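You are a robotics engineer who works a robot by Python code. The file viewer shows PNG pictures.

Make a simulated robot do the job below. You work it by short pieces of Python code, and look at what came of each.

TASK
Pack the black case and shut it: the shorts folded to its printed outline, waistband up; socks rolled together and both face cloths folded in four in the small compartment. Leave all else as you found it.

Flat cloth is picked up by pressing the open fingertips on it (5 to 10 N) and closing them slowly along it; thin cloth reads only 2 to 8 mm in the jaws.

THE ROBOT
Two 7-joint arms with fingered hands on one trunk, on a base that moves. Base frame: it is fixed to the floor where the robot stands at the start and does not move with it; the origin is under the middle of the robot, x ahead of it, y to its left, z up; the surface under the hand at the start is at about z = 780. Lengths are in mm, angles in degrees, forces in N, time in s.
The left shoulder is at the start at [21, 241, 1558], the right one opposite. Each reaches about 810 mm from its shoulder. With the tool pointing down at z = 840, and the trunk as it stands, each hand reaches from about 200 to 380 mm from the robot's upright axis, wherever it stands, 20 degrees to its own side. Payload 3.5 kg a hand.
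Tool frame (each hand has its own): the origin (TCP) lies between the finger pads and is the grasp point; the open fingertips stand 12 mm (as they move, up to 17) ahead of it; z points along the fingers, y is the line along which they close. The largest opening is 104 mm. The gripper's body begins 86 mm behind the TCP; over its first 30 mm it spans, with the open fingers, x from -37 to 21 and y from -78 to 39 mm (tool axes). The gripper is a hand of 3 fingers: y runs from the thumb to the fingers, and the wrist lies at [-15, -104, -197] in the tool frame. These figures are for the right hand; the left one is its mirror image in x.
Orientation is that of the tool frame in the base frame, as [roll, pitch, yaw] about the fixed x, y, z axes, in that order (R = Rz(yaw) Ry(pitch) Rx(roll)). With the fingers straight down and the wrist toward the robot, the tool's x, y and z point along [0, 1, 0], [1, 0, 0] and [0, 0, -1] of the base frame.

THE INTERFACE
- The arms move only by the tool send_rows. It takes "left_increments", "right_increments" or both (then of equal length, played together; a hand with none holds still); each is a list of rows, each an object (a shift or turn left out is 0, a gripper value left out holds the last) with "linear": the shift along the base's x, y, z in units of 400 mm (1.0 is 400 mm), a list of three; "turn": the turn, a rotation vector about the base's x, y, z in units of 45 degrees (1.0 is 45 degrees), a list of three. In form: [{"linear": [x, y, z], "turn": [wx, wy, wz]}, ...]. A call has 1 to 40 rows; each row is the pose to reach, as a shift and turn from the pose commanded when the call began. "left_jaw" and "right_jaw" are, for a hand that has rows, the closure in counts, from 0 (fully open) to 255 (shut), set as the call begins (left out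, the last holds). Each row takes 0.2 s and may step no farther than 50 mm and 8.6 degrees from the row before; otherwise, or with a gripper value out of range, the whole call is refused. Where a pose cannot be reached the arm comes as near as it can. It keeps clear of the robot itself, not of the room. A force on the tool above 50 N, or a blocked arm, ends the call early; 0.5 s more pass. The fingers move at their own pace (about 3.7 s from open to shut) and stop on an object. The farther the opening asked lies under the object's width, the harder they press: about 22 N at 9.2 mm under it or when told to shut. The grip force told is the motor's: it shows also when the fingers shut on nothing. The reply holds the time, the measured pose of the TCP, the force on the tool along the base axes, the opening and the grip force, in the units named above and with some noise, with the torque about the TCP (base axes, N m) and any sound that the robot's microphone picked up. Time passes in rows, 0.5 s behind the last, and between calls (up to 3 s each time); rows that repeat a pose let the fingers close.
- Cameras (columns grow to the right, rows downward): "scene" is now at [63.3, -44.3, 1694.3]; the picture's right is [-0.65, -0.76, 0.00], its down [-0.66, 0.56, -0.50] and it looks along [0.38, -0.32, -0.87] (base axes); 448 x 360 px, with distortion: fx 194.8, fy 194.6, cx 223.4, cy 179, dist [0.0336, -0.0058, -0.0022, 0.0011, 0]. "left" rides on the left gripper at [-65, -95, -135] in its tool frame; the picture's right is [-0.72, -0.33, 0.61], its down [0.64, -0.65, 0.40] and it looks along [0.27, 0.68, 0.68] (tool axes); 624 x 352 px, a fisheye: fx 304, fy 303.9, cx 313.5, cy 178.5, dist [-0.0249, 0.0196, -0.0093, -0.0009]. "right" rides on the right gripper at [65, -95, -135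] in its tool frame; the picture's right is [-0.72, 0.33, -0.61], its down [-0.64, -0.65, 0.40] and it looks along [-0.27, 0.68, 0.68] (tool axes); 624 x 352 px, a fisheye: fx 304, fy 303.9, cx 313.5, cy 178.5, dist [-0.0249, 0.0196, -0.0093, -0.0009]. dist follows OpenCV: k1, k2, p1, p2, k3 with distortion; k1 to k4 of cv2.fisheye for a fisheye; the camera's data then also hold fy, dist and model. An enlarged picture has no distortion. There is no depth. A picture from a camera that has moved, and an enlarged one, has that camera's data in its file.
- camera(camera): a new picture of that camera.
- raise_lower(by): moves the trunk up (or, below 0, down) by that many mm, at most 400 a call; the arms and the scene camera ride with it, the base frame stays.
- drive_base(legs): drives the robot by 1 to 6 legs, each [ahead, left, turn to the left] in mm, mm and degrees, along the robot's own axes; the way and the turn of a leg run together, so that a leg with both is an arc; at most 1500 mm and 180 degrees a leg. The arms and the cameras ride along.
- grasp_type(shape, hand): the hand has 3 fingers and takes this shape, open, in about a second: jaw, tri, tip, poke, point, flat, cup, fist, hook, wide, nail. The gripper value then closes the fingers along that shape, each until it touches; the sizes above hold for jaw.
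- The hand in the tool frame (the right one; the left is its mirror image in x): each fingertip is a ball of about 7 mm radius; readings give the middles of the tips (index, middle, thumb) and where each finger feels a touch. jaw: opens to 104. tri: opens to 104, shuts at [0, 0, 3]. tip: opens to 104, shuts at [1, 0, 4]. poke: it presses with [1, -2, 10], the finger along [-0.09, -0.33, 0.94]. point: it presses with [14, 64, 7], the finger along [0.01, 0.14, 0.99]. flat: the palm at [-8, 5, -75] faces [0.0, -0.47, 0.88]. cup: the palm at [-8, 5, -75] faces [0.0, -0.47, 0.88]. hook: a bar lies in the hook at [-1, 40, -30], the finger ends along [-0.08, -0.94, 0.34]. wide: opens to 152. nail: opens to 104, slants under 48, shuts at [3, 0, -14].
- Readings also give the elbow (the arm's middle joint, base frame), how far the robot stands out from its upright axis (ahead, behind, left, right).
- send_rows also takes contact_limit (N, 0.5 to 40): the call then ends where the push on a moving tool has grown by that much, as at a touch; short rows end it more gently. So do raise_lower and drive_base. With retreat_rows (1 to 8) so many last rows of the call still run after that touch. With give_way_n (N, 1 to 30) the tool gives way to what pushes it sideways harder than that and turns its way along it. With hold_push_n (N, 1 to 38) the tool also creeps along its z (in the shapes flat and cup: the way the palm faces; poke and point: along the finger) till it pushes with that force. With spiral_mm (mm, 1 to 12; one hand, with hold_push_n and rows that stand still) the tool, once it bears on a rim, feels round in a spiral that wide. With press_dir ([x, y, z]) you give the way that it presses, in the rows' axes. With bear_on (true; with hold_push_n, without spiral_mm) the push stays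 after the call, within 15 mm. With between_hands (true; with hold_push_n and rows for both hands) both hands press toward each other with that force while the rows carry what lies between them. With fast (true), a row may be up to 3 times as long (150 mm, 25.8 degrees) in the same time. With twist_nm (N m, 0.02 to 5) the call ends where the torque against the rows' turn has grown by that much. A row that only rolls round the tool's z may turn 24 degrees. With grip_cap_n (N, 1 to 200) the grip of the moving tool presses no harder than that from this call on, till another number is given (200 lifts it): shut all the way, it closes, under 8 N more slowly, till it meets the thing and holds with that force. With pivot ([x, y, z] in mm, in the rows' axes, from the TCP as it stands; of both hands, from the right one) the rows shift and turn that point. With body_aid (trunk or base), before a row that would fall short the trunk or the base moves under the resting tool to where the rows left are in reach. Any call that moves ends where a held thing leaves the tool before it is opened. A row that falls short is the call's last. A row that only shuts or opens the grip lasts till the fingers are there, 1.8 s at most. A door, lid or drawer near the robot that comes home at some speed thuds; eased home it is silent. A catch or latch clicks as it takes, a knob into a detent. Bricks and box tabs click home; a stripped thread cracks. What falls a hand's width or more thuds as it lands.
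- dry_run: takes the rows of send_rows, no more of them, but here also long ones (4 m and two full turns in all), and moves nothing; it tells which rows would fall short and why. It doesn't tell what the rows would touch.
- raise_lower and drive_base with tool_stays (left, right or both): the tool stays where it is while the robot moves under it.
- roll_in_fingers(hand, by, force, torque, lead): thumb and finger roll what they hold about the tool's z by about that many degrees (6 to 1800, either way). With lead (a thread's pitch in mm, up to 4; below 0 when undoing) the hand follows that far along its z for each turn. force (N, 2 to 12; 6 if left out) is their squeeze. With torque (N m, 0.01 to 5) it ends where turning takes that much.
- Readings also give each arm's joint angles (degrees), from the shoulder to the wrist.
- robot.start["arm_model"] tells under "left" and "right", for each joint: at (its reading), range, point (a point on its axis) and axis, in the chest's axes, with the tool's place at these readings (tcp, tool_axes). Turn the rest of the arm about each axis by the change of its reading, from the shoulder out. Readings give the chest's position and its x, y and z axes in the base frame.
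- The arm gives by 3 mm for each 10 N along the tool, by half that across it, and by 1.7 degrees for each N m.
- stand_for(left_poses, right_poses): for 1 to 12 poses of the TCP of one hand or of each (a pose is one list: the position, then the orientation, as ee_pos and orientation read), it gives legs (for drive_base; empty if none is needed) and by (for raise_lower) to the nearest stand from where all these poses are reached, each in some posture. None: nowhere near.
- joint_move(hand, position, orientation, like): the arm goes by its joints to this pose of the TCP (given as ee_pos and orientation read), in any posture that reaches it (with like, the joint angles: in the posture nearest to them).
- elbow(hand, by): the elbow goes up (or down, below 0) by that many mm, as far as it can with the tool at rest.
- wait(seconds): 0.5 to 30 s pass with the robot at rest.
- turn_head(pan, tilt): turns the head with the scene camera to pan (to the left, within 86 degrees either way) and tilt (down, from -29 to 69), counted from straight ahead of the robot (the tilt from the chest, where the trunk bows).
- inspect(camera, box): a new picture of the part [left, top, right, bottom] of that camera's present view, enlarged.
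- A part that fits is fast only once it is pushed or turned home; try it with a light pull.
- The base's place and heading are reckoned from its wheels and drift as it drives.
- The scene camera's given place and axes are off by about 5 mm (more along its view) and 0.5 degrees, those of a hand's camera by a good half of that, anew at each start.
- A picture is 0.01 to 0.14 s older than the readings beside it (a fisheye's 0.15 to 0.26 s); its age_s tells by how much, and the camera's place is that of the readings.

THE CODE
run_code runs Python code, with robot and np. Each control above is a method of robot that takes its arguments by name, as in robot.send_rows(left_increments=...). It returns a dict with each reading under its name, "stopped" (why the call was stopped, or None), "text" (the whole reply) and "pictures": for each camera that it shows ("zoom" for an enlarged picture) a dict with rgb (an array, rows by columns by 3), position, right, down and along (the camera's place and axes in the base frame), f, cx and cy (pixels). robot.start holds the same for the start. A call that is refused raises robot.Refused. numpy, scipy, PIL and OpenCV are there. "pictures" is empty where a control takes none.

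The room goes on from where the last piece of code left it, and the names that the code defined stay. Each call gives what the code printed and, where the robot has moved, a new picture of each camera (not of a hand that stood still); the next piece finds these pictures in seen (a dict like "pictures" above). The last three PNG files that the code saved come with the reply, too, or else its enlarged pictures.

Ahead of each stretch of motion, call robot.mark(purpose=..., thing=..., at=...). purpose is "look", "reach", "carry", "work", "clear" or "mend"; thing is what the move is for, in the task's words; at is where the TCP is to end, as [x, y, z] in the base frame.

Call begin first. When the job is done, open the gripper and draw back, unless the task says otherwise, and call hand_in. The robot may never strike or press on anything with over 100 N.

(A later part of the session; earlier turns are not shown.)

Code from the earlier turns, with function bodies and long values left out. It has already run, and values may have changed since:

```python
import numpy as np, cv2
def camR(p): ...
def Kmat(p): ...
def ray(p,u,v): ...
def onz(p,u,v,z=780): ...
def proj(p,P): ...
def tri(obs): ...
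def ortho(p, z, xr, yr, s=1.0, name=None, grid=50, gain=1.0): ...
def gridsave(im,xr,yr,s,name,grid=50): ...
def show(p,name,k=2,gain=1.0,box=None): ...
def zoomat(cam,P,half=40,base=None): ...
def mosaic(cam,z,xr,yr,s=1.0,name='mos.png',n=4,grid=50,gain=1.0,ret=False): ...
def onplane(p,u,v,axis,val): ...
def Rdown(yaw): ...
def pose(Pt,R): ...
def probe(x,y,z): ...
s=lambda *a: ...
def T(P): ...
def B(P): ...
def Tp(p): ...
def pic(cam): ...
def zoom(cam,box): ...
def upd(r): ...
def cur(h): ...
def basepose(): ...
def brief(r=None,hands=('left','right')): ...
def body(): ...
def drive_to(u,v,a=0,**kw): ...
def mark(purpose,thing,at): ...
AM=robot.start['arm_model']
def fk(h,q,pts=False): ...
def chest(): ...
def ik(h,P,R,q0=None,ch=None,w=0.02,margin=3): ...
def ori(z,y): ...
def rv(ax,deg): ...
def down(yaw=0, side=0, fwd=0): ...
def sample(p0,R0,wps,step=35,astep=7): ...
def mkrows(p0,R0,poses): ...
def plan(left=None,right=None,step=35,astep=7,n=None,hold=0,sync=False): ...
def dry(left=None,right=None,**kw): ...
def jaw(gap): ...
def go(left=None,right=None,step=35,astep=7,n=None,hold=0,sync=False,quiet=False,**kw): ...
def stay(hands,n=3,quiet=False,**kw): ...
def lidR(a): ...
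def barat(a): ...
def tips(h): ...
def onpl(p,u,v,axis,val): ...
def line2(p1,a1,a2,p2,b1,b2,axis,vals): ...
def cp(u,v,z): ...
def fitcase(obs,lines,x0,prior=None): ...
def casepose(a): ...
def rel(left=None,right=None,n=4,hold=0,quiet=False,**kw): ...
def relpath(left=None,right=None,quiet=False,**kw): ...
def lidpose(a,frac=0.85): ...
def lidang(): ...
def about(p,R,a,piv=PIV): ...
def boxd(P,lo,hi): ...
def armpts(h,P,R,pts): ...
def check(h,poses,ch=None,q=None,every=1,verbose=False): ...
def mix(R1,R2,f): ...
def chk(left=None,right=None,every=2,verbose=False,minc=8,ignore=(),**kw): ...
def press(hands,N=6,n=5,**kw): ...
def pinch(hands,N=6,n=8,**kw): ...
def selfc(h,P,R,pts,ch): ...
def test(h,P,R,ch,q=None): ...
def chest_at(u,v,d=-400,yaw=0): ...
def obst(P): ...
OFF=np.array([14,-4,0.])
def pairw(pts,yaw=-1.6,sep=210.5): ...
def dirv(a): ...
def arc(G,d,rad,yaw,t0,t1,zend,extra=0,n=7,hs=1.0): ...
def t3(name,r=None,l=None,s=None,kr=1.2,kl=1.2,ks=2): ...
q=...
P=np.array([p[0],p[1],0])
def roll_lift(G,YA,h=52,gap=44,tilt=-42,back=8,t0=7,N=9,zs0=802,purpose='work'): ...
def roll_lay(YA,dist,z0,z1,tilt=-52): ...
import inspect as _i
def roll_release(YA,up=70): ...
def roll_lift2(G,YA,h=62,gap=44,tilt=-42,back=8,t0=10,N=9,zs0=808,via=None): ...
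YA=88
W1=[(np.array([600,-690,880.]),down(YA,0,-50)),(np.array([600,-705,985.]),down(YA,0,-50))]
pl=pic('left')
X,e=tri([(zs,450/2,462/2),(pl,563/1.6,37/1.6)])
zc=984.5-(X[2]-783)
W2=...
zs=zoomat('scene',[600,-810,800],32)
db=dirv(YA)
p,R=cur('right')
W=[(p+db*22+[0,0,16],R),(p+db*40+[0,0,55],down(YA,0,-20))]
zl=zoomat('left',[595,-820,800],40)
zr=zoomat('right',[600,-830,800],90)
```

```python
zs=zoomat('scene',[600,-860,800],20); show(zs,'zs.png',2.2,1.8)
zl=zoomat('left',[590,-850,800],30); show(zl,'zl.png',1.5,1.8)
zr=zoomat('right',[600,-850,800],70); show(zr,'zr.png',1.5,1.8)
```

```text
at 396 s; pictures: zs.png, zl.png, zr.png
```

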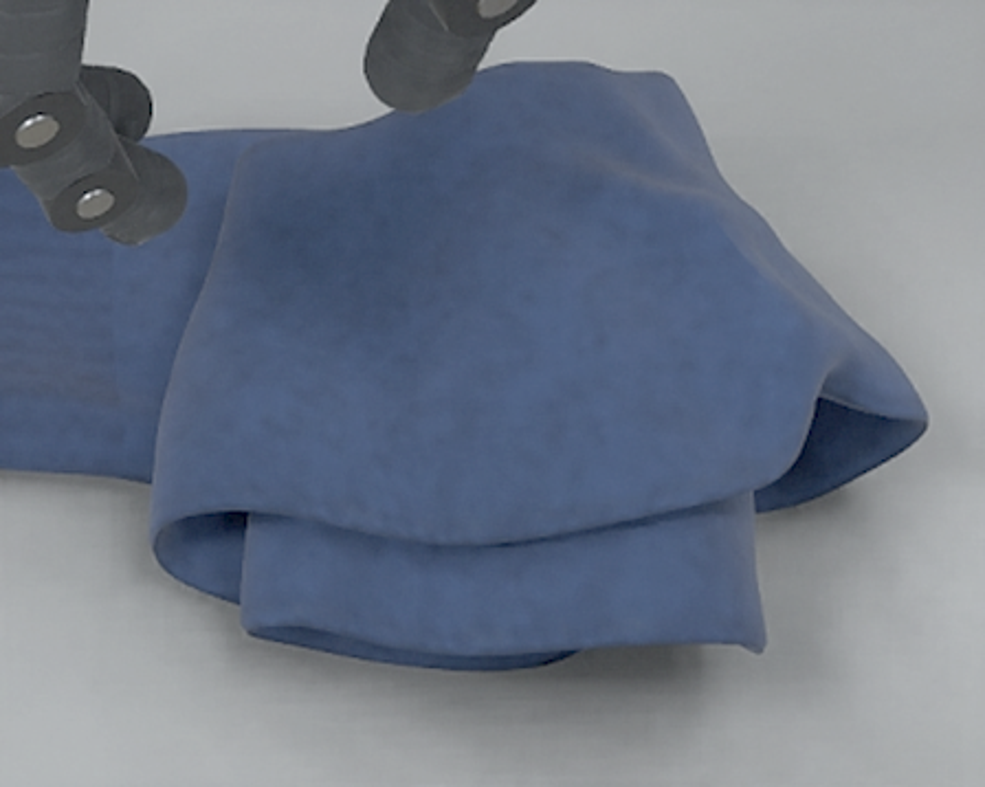

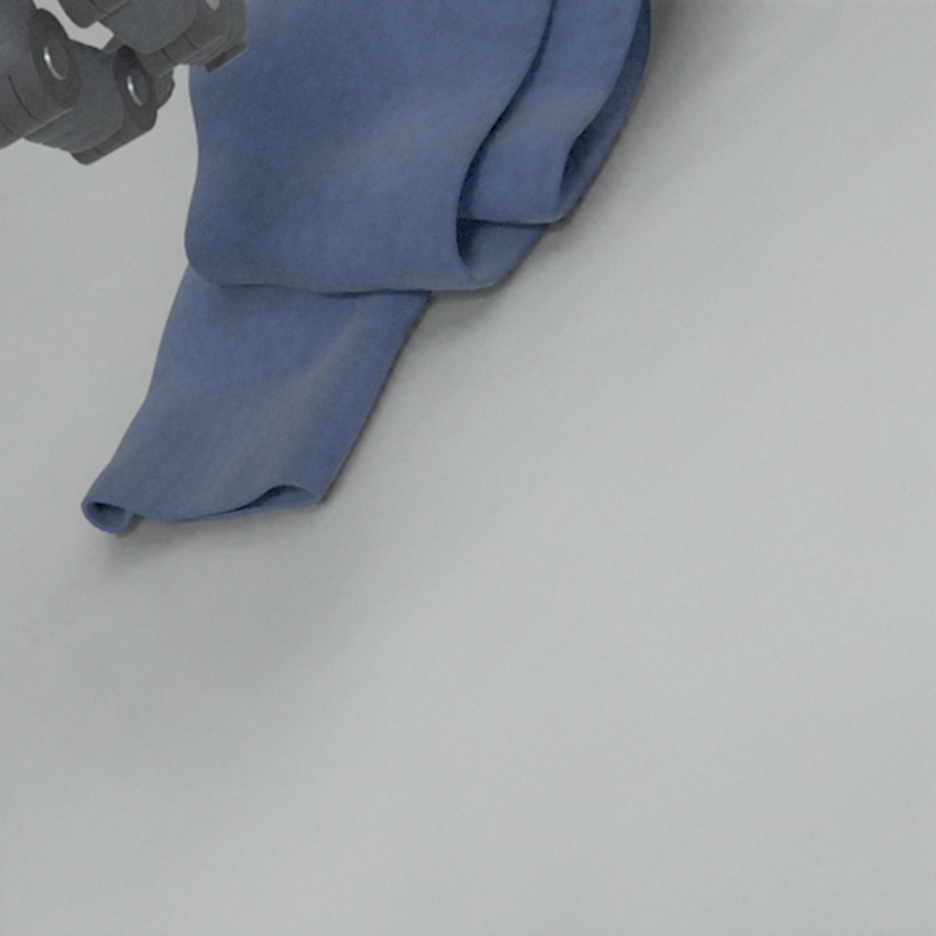

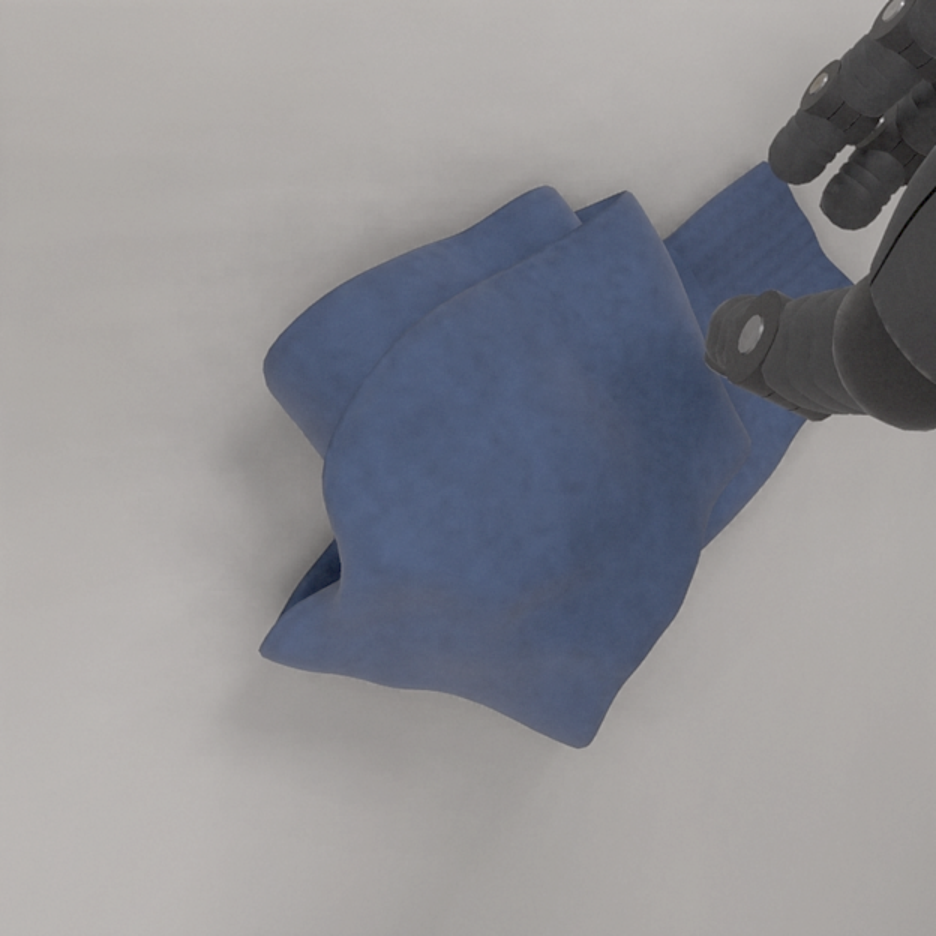

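```python
def T3(nm,s=None,l=None,r=None,ks=2.2,kl=1.5,kr=1.5):
    o=[]
    if s: o.append((zs,s[0]/ks,s[1]/ks))
    if l: o.append((zl,l[0]/kl,l[1]/kl))
    if r: o.append((zr,r[0]/kr,r[1]/kr))
    X,e=tri(o); print(nm,X,e); return X
T3('outer rear near',s=(155,545),l=(465,265),r=(627,192))
T3('inner rear near',s=(243,630),l=(560,215),r=(550,187))
T3('inner front near',s=(762,652),r=(265,368))
T3('outer front near',s=(927,422),r=(260,652))
T3('outer front far',s=(668,75),r=(588,746))
T3('outer rear far',s=(240,155),l=(188,245),r=(748,450))
T3('outer notch',s=(822,395),r=(342,580))
T3('cuff near',l=(322,497),r=(763,162))
print(onz(zs,560/2.2,660/2.2,790))
```

```text
outer rear near [ 583.1 -795.6  796.4] [0.7, 0.9, 0.9]
inner rear near [ 565.8 -806.2  790.8] [1.1, 1.1, 0.3]
inner front near [ 537.1 -878.3  807.8] [0.1, 0.1]
outer front near [ 573.6 -923.6  811. ] [0.3, 0.3]
outer front far [ 652.1 -912.4  813.5] [1.3, 1.3]
outer rear far [ 652.4 -835.5  809.9] [2.8, 1.4, 1.8]
outer notch [ 577.9 -904.3  817.5] [0.3, 0.3]
cuff near [ 617.4 -759.1  786.2] [0.4, 0.4]
[ 552.1 -856.1  790. ]
at 396 s; pictures: none, as the robot has not moved
```

```python
YA=68; db=dirv(YA); G=np.array([598,-876,807.])
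mark('reach','socks',G)
W=[(np.array([600,-850,865.]),down(YA+8,0,0)),(G+[0,0,30],down(YA,0,22)),(G,down(YA,0,22))]
if chk(None,W,step=18):
    go(None,W,step=16,hold=2,right_jaw=jaw(38))
    zs=zoomat('scene',[600,-860,800],24); show(zs,'zs.png',2.,1.6)
    zr=zoomat('right',[600,-860,800],90); show(zr,'zr.png',1.5,1.6)
    print(tips('right'))
```

```text
right ikerr 0 {'table': (42, 'thumb', 8)} q [ 52  59 -61  65 140 -60 -97]
dry 9 rows: every row is in reach
right [ 598.1 -876.8  810.3] z [ 14  35 -93] y [35 86 37] F [-0.3 -2.5  9.3] gap 37.8 g 0.1 q [ 53  60 -63  65 141 -59 -97] elb [  290.  -1022.4  1060. ]
[[ 602.6 -851.   816.7]
 [ 618.  -857.2  815.9]
 [ 589.6 -897.2  798.2]]
at 399 s; pictures: scene, right, zs.png, zr.png
```

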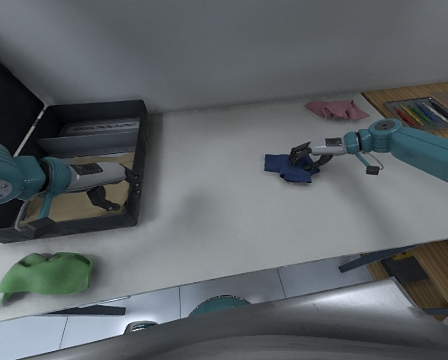

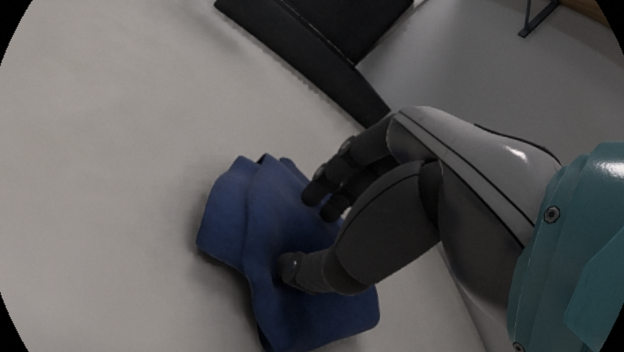

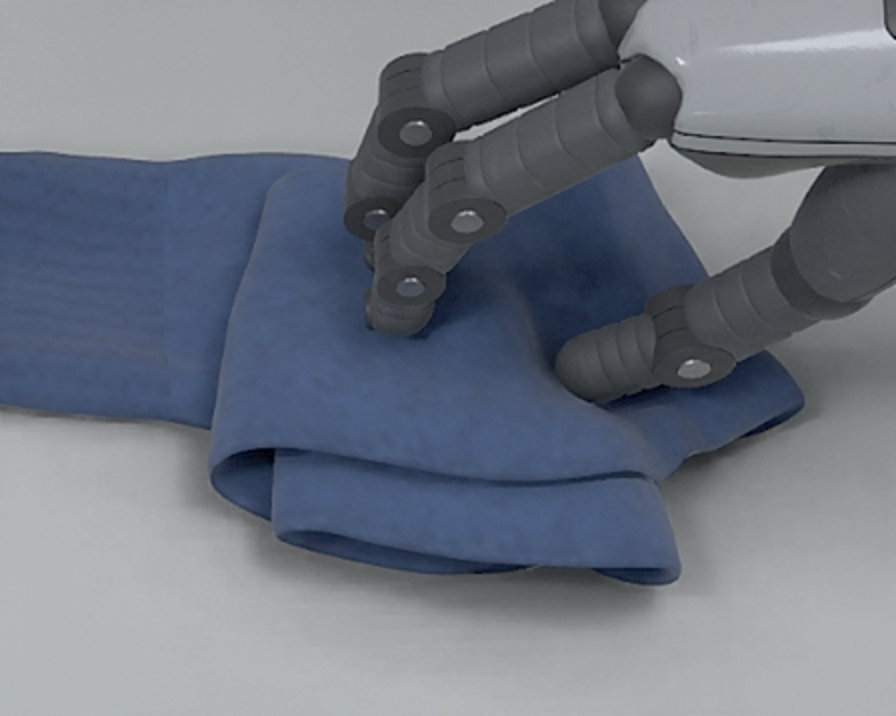

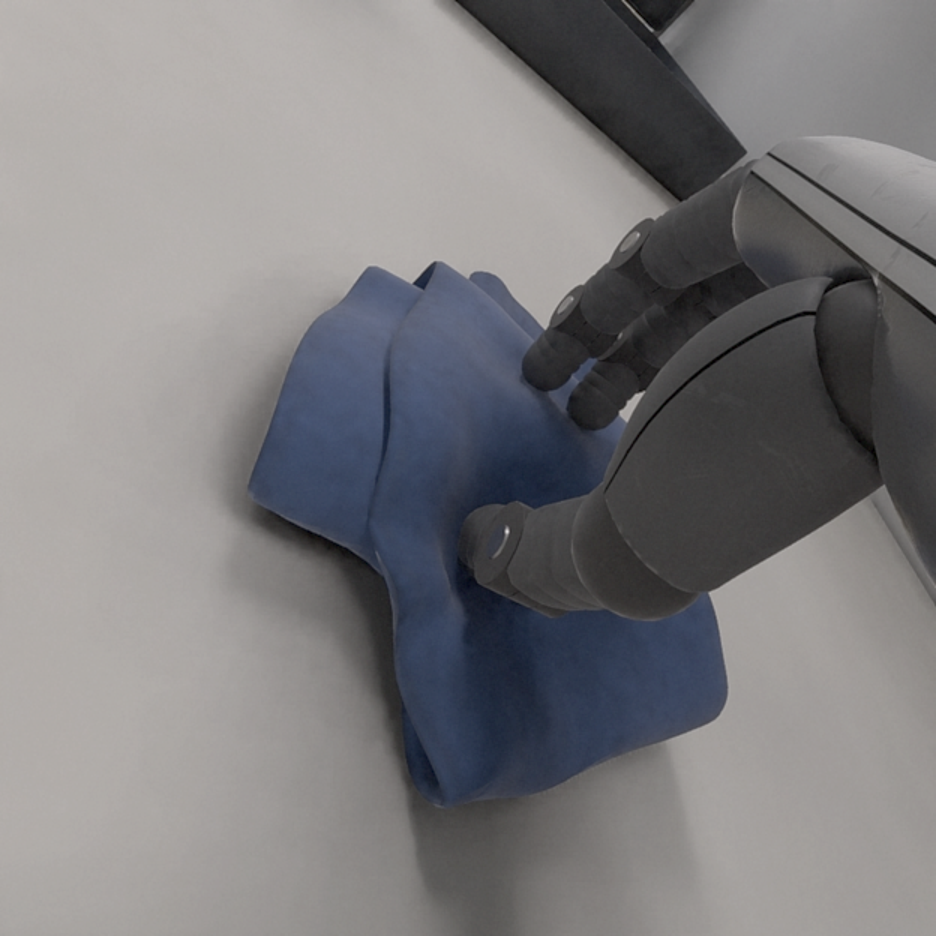

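```python
mark('work','socks',[612,-835,820])
go(None,[(np.array([598,-877,809.5]),down(YA,0,11))],astep=5,hold=7,right_jaw=255)
W=[(np.array([599,-875,835.]),down(YA,0,-15)),(np.array([601,-871,858.]),down(YA+2,0,-48))]
if chk(None,W,step=12,astep=6): go(None,W,step=12,astep=6)
zs=zoomat('scene',[600,-860,815],26); show(zs,'zs.png',2.,1.6)
zl=zoomat('left',[595,-840,800],40); show(zl,'zl.png',1.5,1.6)
```

```text
right [ 598.7 -876.5  807.3] z [  7  18 -98] y [37 91 19] F [-0.5 -1.   4.1] gap 0.0 g 22.2 q [ 60  61 -69  72 128 -55 -84] elb [  297.7 -1024.7  1076. ]
right ikerr 0 {} q [ 88  39 -93  76  78 -88 -32]
dry 10 rows: every row is in reach
right [ 600.3 -870.3  856.3] z [-26 -70 -67] y [ 23  63 -74] F [-0.2  2.6 -0.8] gap 0.0 g 21.8 q [ 88  39 -94  76  78 -87 -32] elb [ 406.7 -944.  1127. ]
at 404 s; pictures: scene, right, zs.png, zl.png
```

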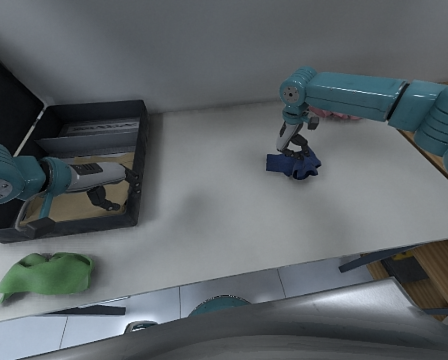

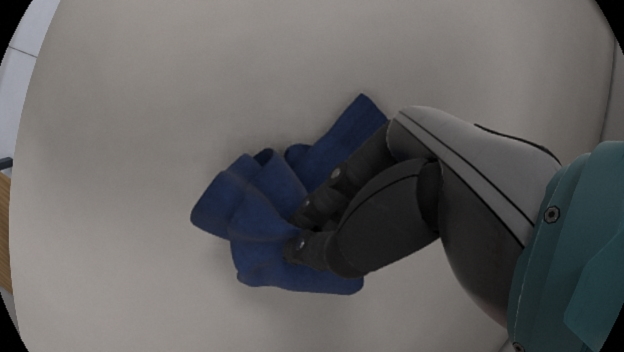

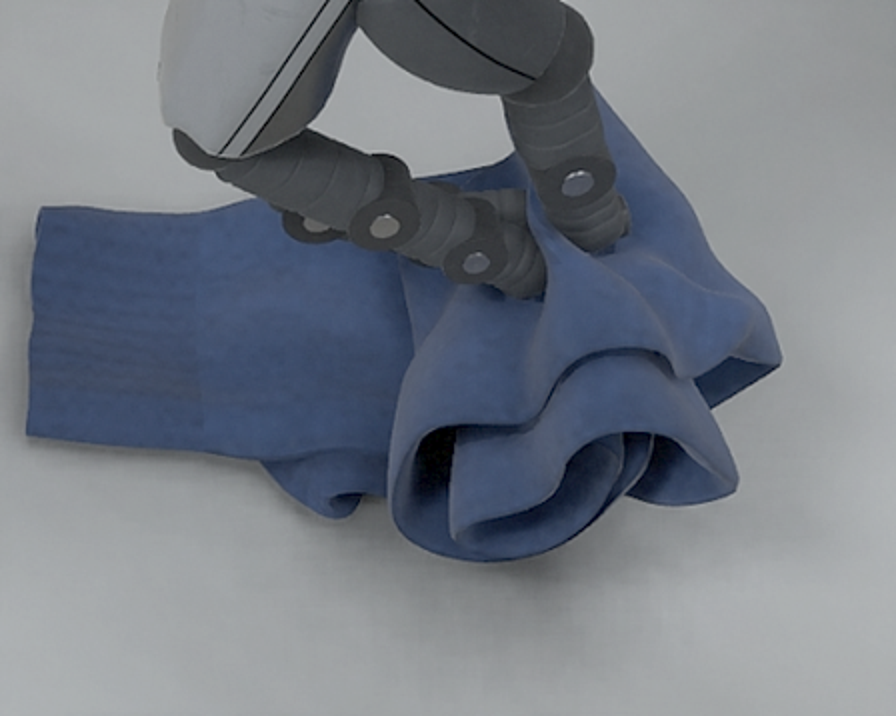

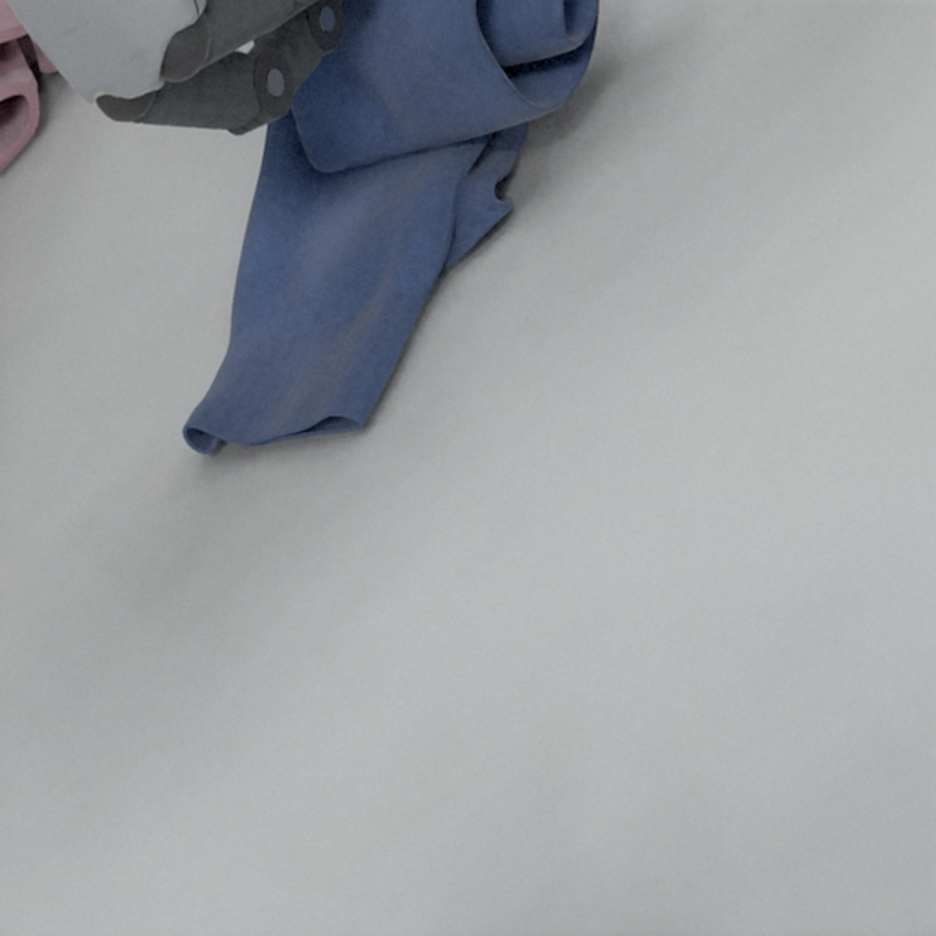

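```python
for tl in (-70,-78,-85):
    YA=78
    W=[(np.array([606,-868,850.]),down(YA,0,tl+8)),(np.array([610,-858,836.]),down(YA,0,tl)),(np.array([618,-822,830.]),down(YA,0,tl))]
    print(tl,chk(None,W,step=10,astep=5,minc=0))
```

```text
right ikerr 0 {'table': (23, 'knuckle', 8)} q [  85   15 -104   55   69  -96  -34]
dry 9 rows: every row is in reach
-70 True
right ikerr 0 {'table': (14, 'knuckle', 10)} q [  83    8 -107   45   67  -98  -36]
dry 11 rows: every row is in reach
-78 True
right ikerr 0 {'table': (6, 'knuckle', 11)} q [  80    1 -110   33   65 -100  -40]
dry 12 rows: every row is in reach
-85 True
at 404 s; pictures: scene
```

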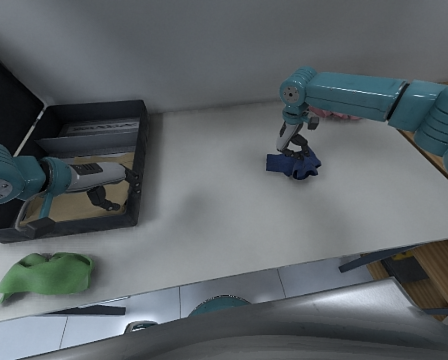

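```python
YA=78; tl=-80
W=[(np.array([606,-870,852.]),down(YA,0,tl+6)),(np.array([610,-862,836.]),down(YA,0,tl)),(np.array([618,-822,829.]),down(YA,0,tl))]
if chk(None,W,step=10,astep=5,minc=0): go(None,W,step=10,astep=5,contact_limit=10)
zs=zoomat('scene',[605,-830,815],26); show(zs,'zs.png',2.,1.6)
zl=zoomat('left',[595,-820,800],40); show(zl,'zl.png',1.5,1.6)
```

```text
right ikerr 0 {'table': (11, 'knuckle', 11)} q [  82    6 -108   42   67  -99  -37]
dry 12 rows: every row is in reach
right [ 617.1 -821.7  829.2] z [-20 -96 -17] y [  3  17 -98] F [ 1.7  4.3 -0.4] gap 0.0 g 21.5 q [  82    6 -108   42   66  -99  -37] elb [ 449.4 -781.8 1083. ]
at 408 s; pictures: scene, right, zs.png, zl.png
```

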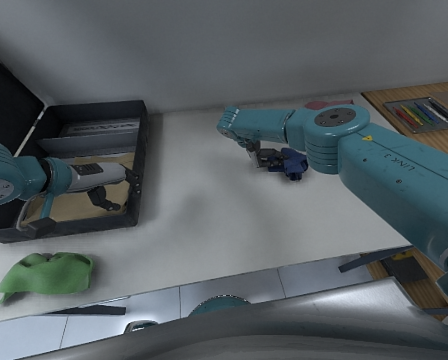

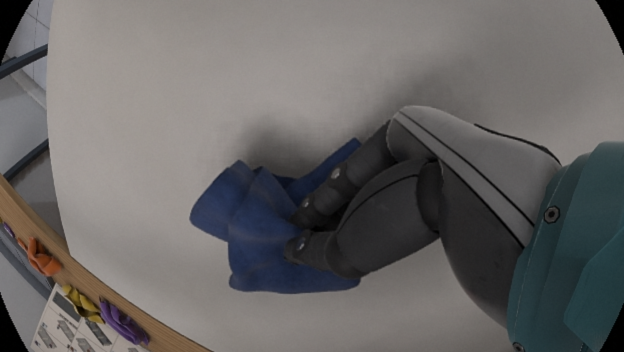

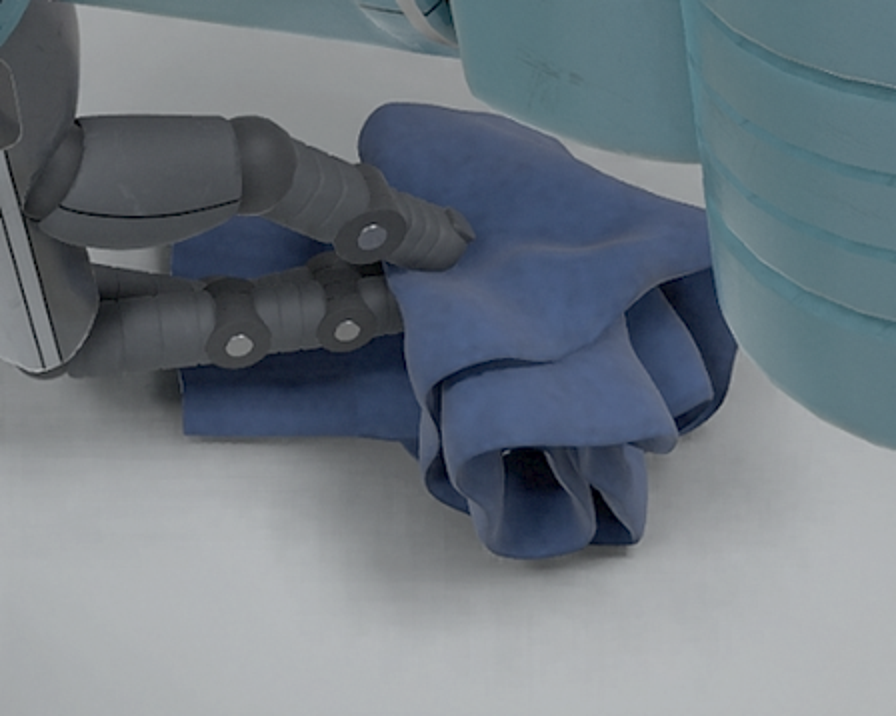

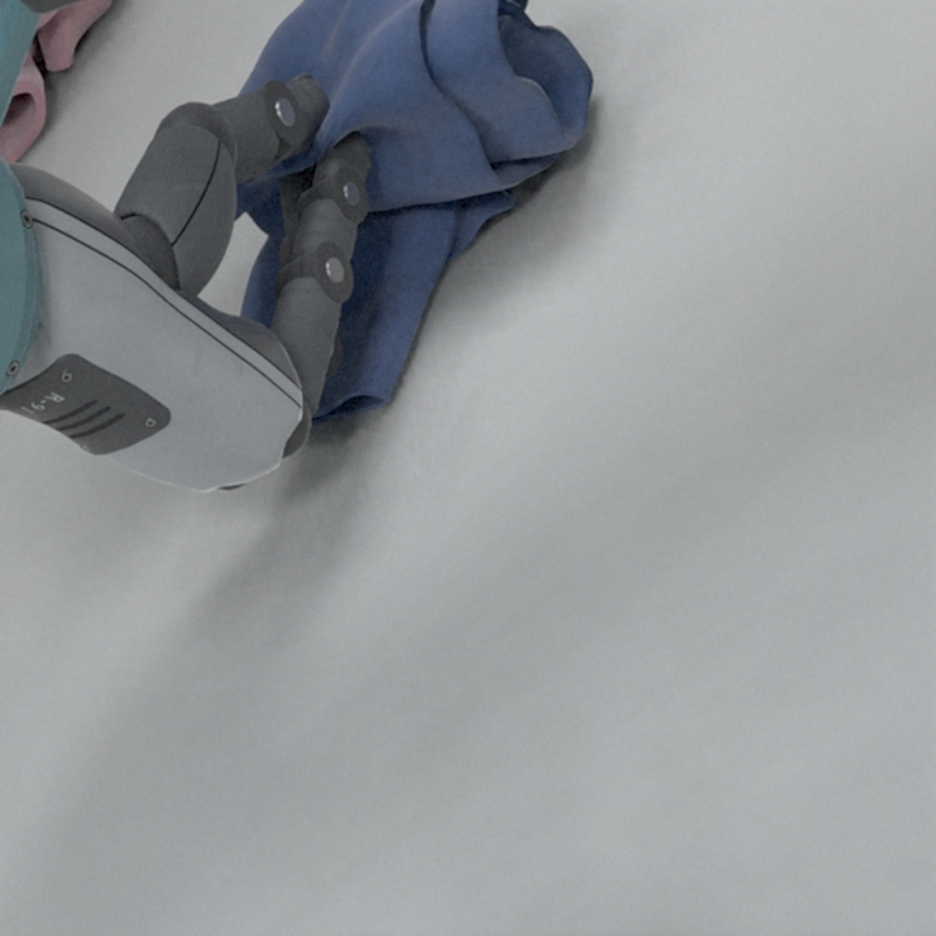

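```python
db=dirv(YA); p,R=cur('right')
W=[(p+db*22+[0,0,-6],down(YA,0,-76))]
if chk(None,W,step=8,minc=0):
    go(None,W,step=8,quiet=True)
    p,R=cur('right'); mark('clear','socks',p+db*35+[0,0,60])
    rel(None,[0,0,2],n=2,hold=3,right_jaw=jaw(18),quiet=True)
    p,R=cur('right')
    W=[(p+db*28+[0,0,8],R),(p+db*35+[0,0,62],down(YA,0,-40))]
    if chk(None,W,step=14,astep=6,minc=0): go(None,W,step=14,astep=6,right_jaw=jaw(26))
zs=zoomat('scene',[605,-830,805],24); show(zs,'zs.png',2.,1.6)
zl=zoomat('left',[595,-820,800],40); show(zl,'zl.png',1.5,1.6)
zr=zoomat('right',[605,-830,800],80); show(zr,'zr.png',1.5,1.6)
```

```text
right ikerr 0 {'table': (9, 'knuckle', 2)} q [  82    4 -106   40   67  -97  -37]
dry 3 rows: every row is in reach
right ikerr 0 {'table': (14, 'knuckle', 0)} q [ 88  29 -87  73  80 -88 -34]
dry 9 rows: every row is in reach
right [ 629.5 -766.5  887.3] z [-13 -63 -77] y [ 16  75 -64] F [ 0.1  2.1 -1.1] gap 22.6 g 0.0 q [ 89  29 -88  73  81 -88 -34] elb [ 434.1 -896.9 1132.1]
at 413 s; pictures: scene, right, zs.png, zl.png, zr.png
```

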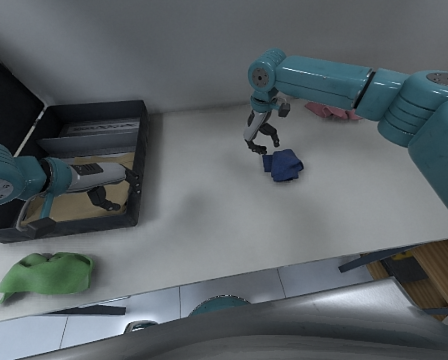

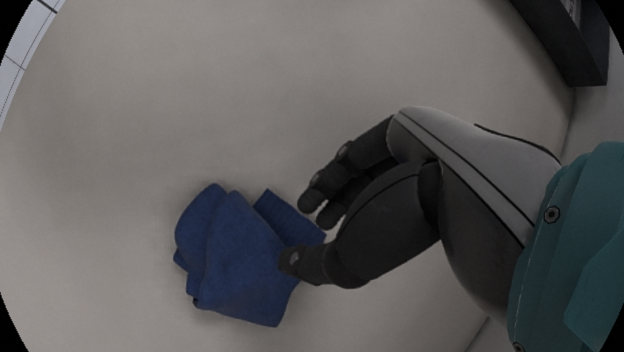

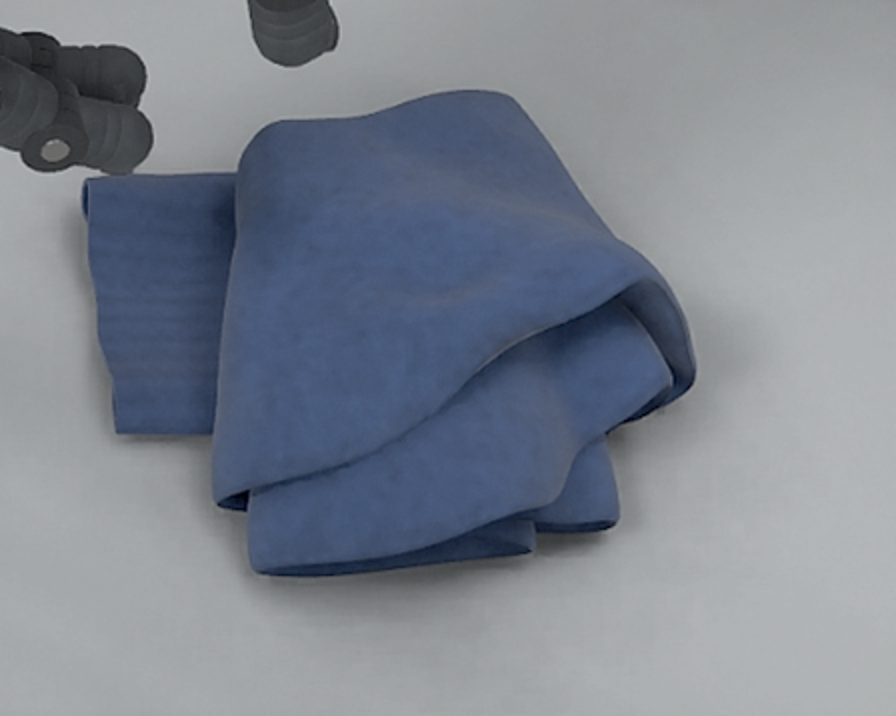

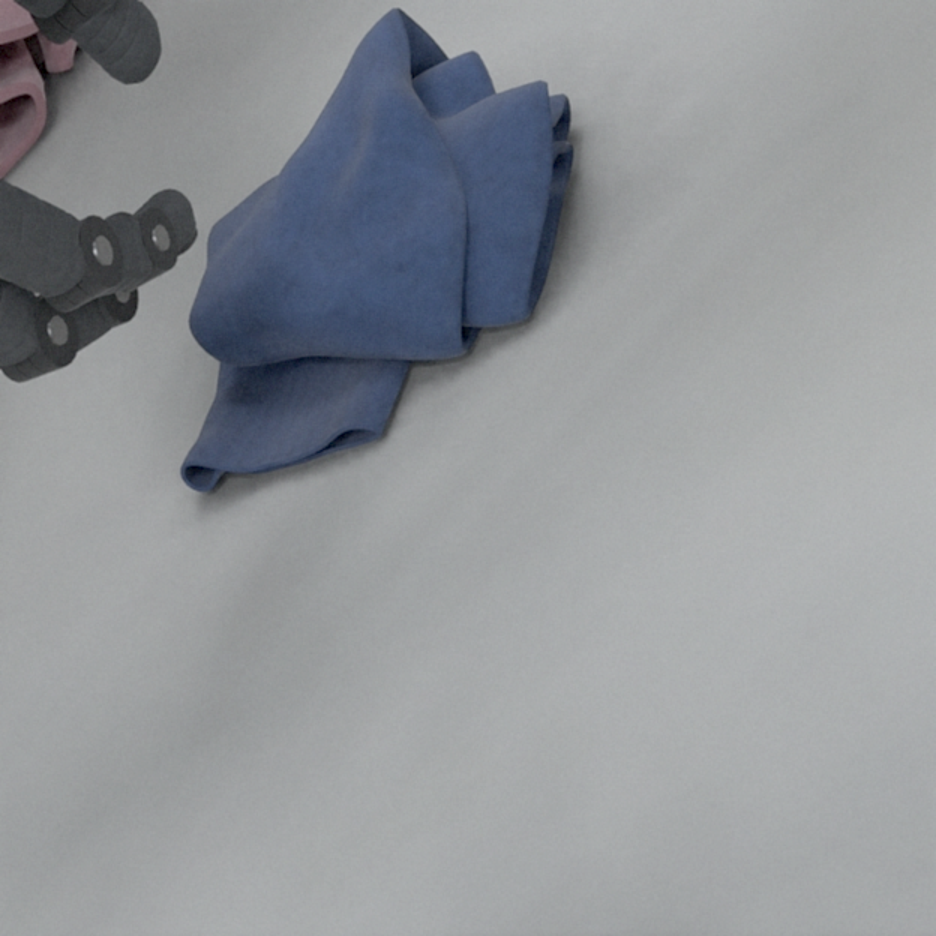

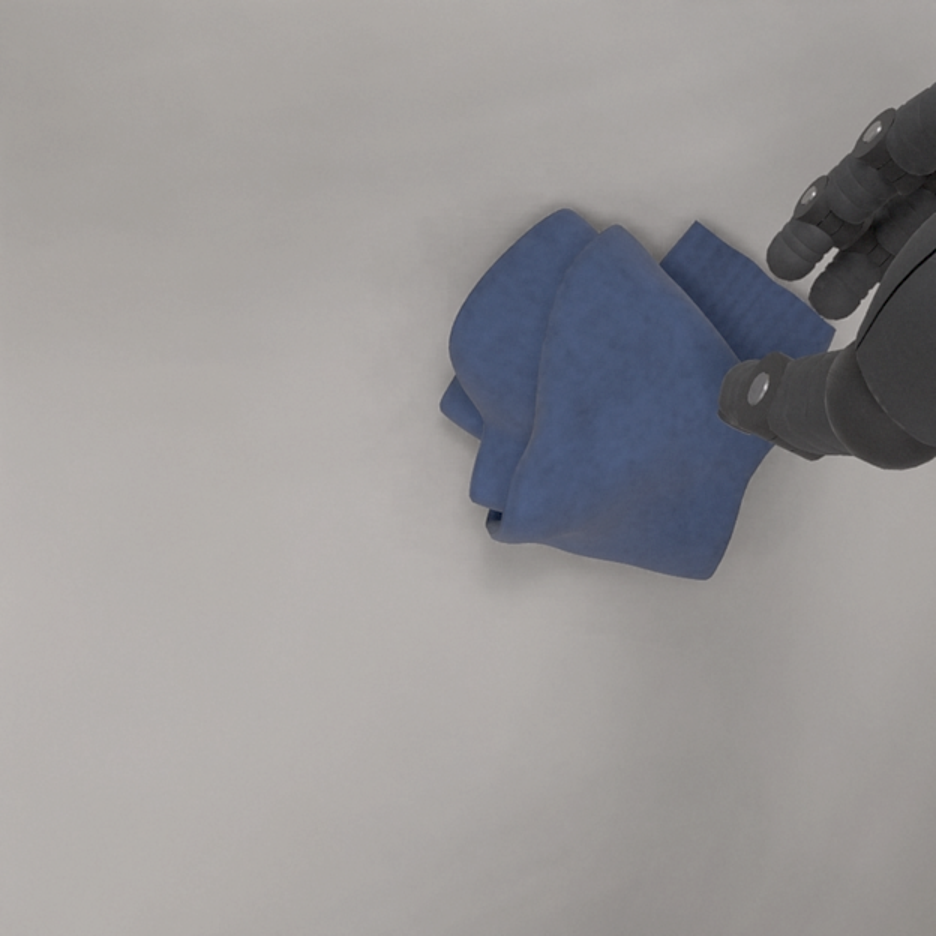

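```python
T3('outer rear near',s=(218,503),l=(463,345),r=(615,226),ks=2)
T3('inner rear near',s=(255,570),l=(530,317),r=(566,209),ks=2)
T3('core front near',s=(615,523),l=(568,100),r=(440,405),ks=2)
T3('outer front near top',s=(645,277),l=(397,10),ks=2)
T3('outer front near',s=(694,378),r=(490,533),ks=2)
T3('outer front far',s=(508,97),r=(708,578),ks=2)
T3('outer rear far',s=(255,135),l=(192,325),ks=2)
T3('cuff near',s=(117,432),l=(383,432),r=(696,222),ks=2)
T3('cuff far',s=(87,183),l=(183,468),r=(835,330),ks=2)
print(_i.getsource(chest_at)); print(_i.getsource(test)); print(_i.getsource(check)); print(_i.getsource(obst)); print(OFF)
q=np.array([0,0,0,5,0,0,0.]); P=fk('right',q,True)[2]; print(np.linalg.norm(P[5]-P[1]),np.linalg.norm(P[3]-P[1]),np.linalg.norm(P[5]-P[3]))
mosaic('scene',850,(450,1020),(-450,80),1.5,'mos.png',gain=1.6,grid=50)
```

```text
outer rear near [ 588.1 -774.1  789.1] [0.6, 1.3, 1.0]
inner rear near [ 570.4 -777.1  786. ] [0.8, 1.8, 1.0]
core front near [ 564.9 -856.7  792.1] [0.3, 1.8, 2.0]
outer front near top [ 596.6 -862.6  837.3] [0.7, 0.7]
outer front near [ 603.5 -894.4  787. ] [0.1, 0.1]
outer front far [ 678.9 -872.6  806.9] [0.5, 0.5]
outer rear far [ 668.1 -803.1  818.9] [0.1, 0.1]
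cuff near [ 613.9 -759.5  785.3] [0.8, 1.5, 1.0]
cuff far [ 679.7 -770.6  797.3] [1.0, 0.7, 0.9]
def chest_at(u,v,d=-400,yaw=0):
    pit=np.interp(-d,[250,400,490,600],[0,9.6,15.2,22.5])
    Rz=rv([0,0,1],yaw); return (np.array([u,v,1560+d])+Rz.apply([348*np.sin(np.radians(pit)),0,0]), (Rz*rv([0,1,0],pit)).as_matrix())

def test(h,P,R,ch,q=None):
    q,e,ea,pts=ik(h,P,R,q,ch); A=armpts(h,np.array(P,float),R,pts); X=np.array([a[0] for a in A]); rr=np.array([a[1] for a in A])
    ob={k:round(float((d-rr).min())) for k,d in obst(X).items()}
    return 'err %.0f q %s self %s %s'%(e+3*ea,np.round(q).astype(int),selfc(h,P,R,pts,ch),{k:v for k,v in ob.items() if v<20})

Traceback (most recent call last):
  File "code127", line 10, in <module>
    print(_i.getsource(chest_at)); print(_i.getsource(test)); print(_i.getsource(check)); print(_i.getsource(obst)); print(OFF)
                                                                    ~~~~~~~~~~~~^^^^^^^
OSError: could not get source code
at 413 s; pictures: none, as the robot has not moved
```

```python
print(OFF)
q=np.array([0,0,0,5,0,0,0.]); P=fk('right',q,True)[2]; print(np.linalg.norm(P[5]-P[1]),np.linalg.norm(P[3]-P[1]),np.linalg.norm(P[5]-P[3]))
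mosaic('scene',850,(300,1020),(-450,80),1.4,'mos.png',gain=1.7,grid=50)
ps=pic('scene'); show(ps,'s.png',2.5,1.3)
```

```text
[14. -4.  0.]
581.9829014192536 302.94109095243755 279.92877372649656
at 413 s; pictures: mos.png, s.png
```

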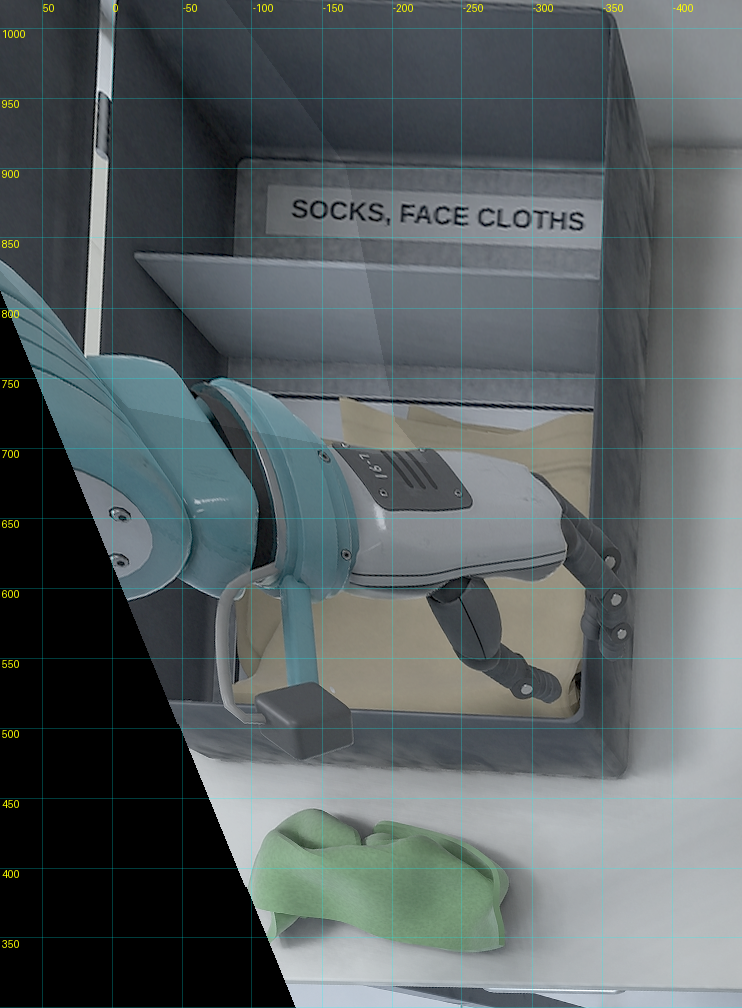

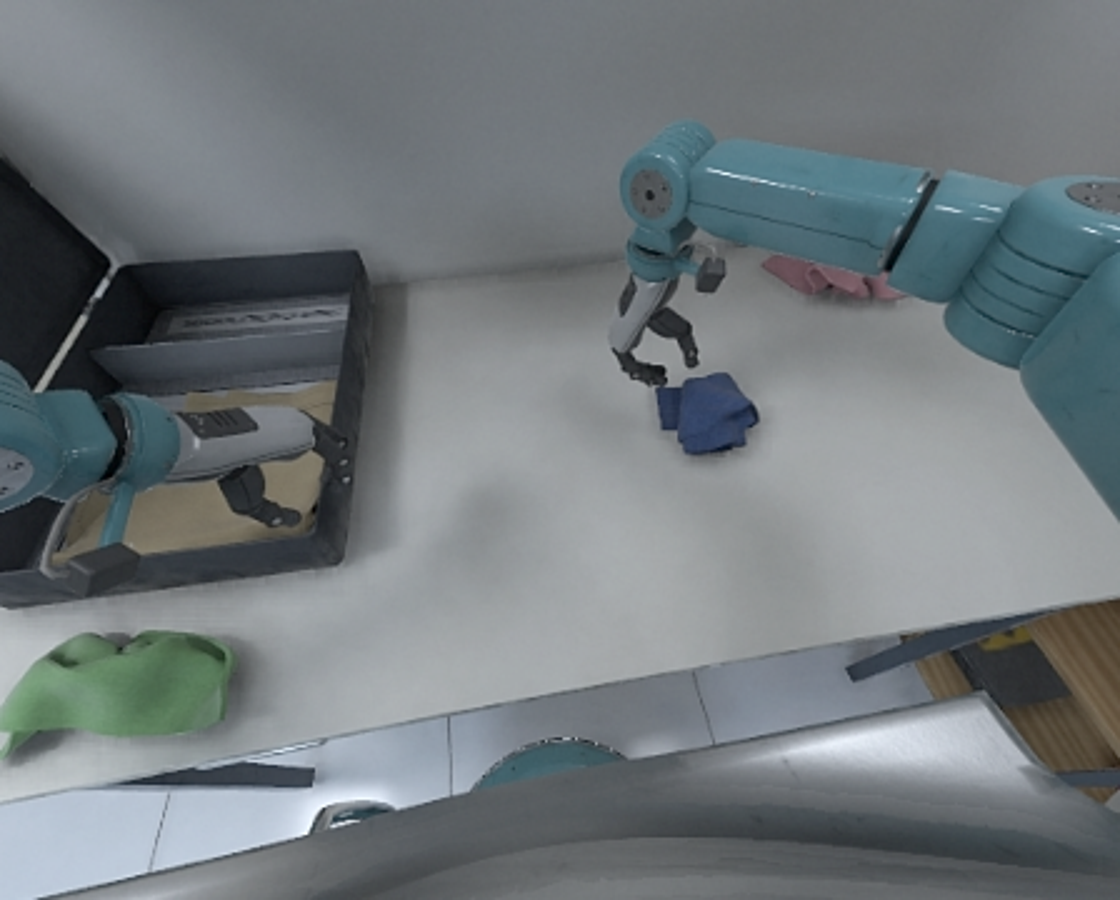

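```python
print('leg foot',onz(ps,313/2.5,777/2.5,0),onz(ps,852/2.5,675/2.5,0),'base front',onz(ps,555/2.5,738/2.5,280),'wheel',onz(ps,350/2.5,802/2.5,200))
def lean(yaw,tl,az=0): return rv([-np.sin(np.radians(az)),np.cos(np.radians(az)),0],-tl)*down(yaw)
print(lean(0,20).as_matrix()[:,2])
for bv,hd in ((-120,0),(-200,0),(-250,8),(-320,10)):
  for yaw,tl in ((0,10),(20,12),(45,18),(80,30)):
    ch=chest_at(120,bv,-495,hd)
    print(bv,hd,yaw,tl,test('right',[908,-262,803],lean(yaw,tl),ch,np.array([70,10,-30,40,30,-50,0.])))
```

```text
leg foot [372.8 -15.4   0. ] [  345.1 -1299.      0. ] base front [ 322.4 -553.8  280. ] wheel [ 301.  -166.2  200. ]
[ 0.3  0.  -0.9]
-120 0 0 10 err 0 q [ 77   4 -32  50  12 -60  24] self (142, 'fore') {'case': -20}
-120 0 20 12 err 0 q [ 77   7 -32  49  30 -55  -3] self (150, 'fore') {'case': -20}
-120 0 45 18 err 0 q [ 79   8 -28  42  50 -53 -43] self (154, 'fore') {'case': -20}
-120 0 80 30 err 0 q [ 87   4 -17  21  58 -60 -98] self (148, 'fore') {'case': -25}
-200 0 0 10 err 0 q [ 82  -7 -36  37   8 -57  32] self (125, 'fore') {'case': -20}
-200 0 20 12 err 0 q [ 81  -2 -35  40  23 -52   4] self (131, 'fore') {'case': -20}
-200 0 45 18 err 0 q [ 82  -1 -32  36  44 -48 -36] self (136, 'fore') {'case': -20}
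-200 0 80 30 err 2 q [ 91  -5 -21  12  59 -52 -96] self (128, 'fore') {'case': -25}
-250 8 0 10 err 0 q [ 76   0 -33  51   3 -66  37] self (134, 'fore') {'case': -20}
-250 8 20 12 err 0 q [ 75   5 -33  54  18 -59  13] self (143, 'fore') {'case': -20}
-250 8 45 18 err 0 q [ 75   9 -34  53  39 -53 -21] self (152, 'fore') {'case': -20}
-250 8 80 30 err 0 q [ 78   8 -30  45  56 -57 -73] self (153, 'fore') {'case': -25}
-320 10 0 10 err 0 q [ 82  -7 -38  37   2 -62  44] self (124, 'fore') {'case': -20}
-320 10 20 12 err 0 q [ 79  -2 -35  45  13 -56  18] self (132, 'fore') {'case': -20}
-320 10 45 18 err 0 q [ 78   3 -36  46  33 -50 -16] self (140, 'fore') {'case': -20}
-320 10 80 30 err 0 q [ 81   2 -32  38  52 -53 -69] self (141, 'fore') {'case': -25}
at 413 s; pictures: none, as the robot has not moved
```

```python
YA=86; G=np.array([622,-835,795.])
mark('reach','socks',G)
W=[(np.array([624,-825,885.]),down(YA,0,-8)),(G+[0,0,55],down(YA)),(G+[0,0,4],down(YA))]
if chk(None,W,step=12,astep=3.2):
    go(None,W[:2],step=10,astep=3.0,right_jaw=0)
    zr=zoomat('right',[620,-830,800],110); show(zr,'zr.png',1.5,1.6)
    zs=zoomat('scene',[615,-830,805],26); show(zs,'zs.png',2.,1.6)
    print(tips('right'))
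```

```text
right ikerr 0 {'table': (55, 'knuckle', 17)} q [ 68  46 -70  61 111 -70 -85]
dry 18 rows: every row is in reach
right [ 622.6 -835.6  849.3] z [   0    0 -100] y [  7 100   0] F [-0.4  0.4 -0.1] gap 98.3 g 0.0 q [ 72  50 -70  68 111 -73 -79] elb [ 356.9 -986.9 1088. ]
[[ 620.7 -780.8  844.9]
 [ 637.9 -778.   844.8]
 [ 619.  -895.2  847.3]]
at 416 s; pictures: scene, right, zr.png, zs.png
```

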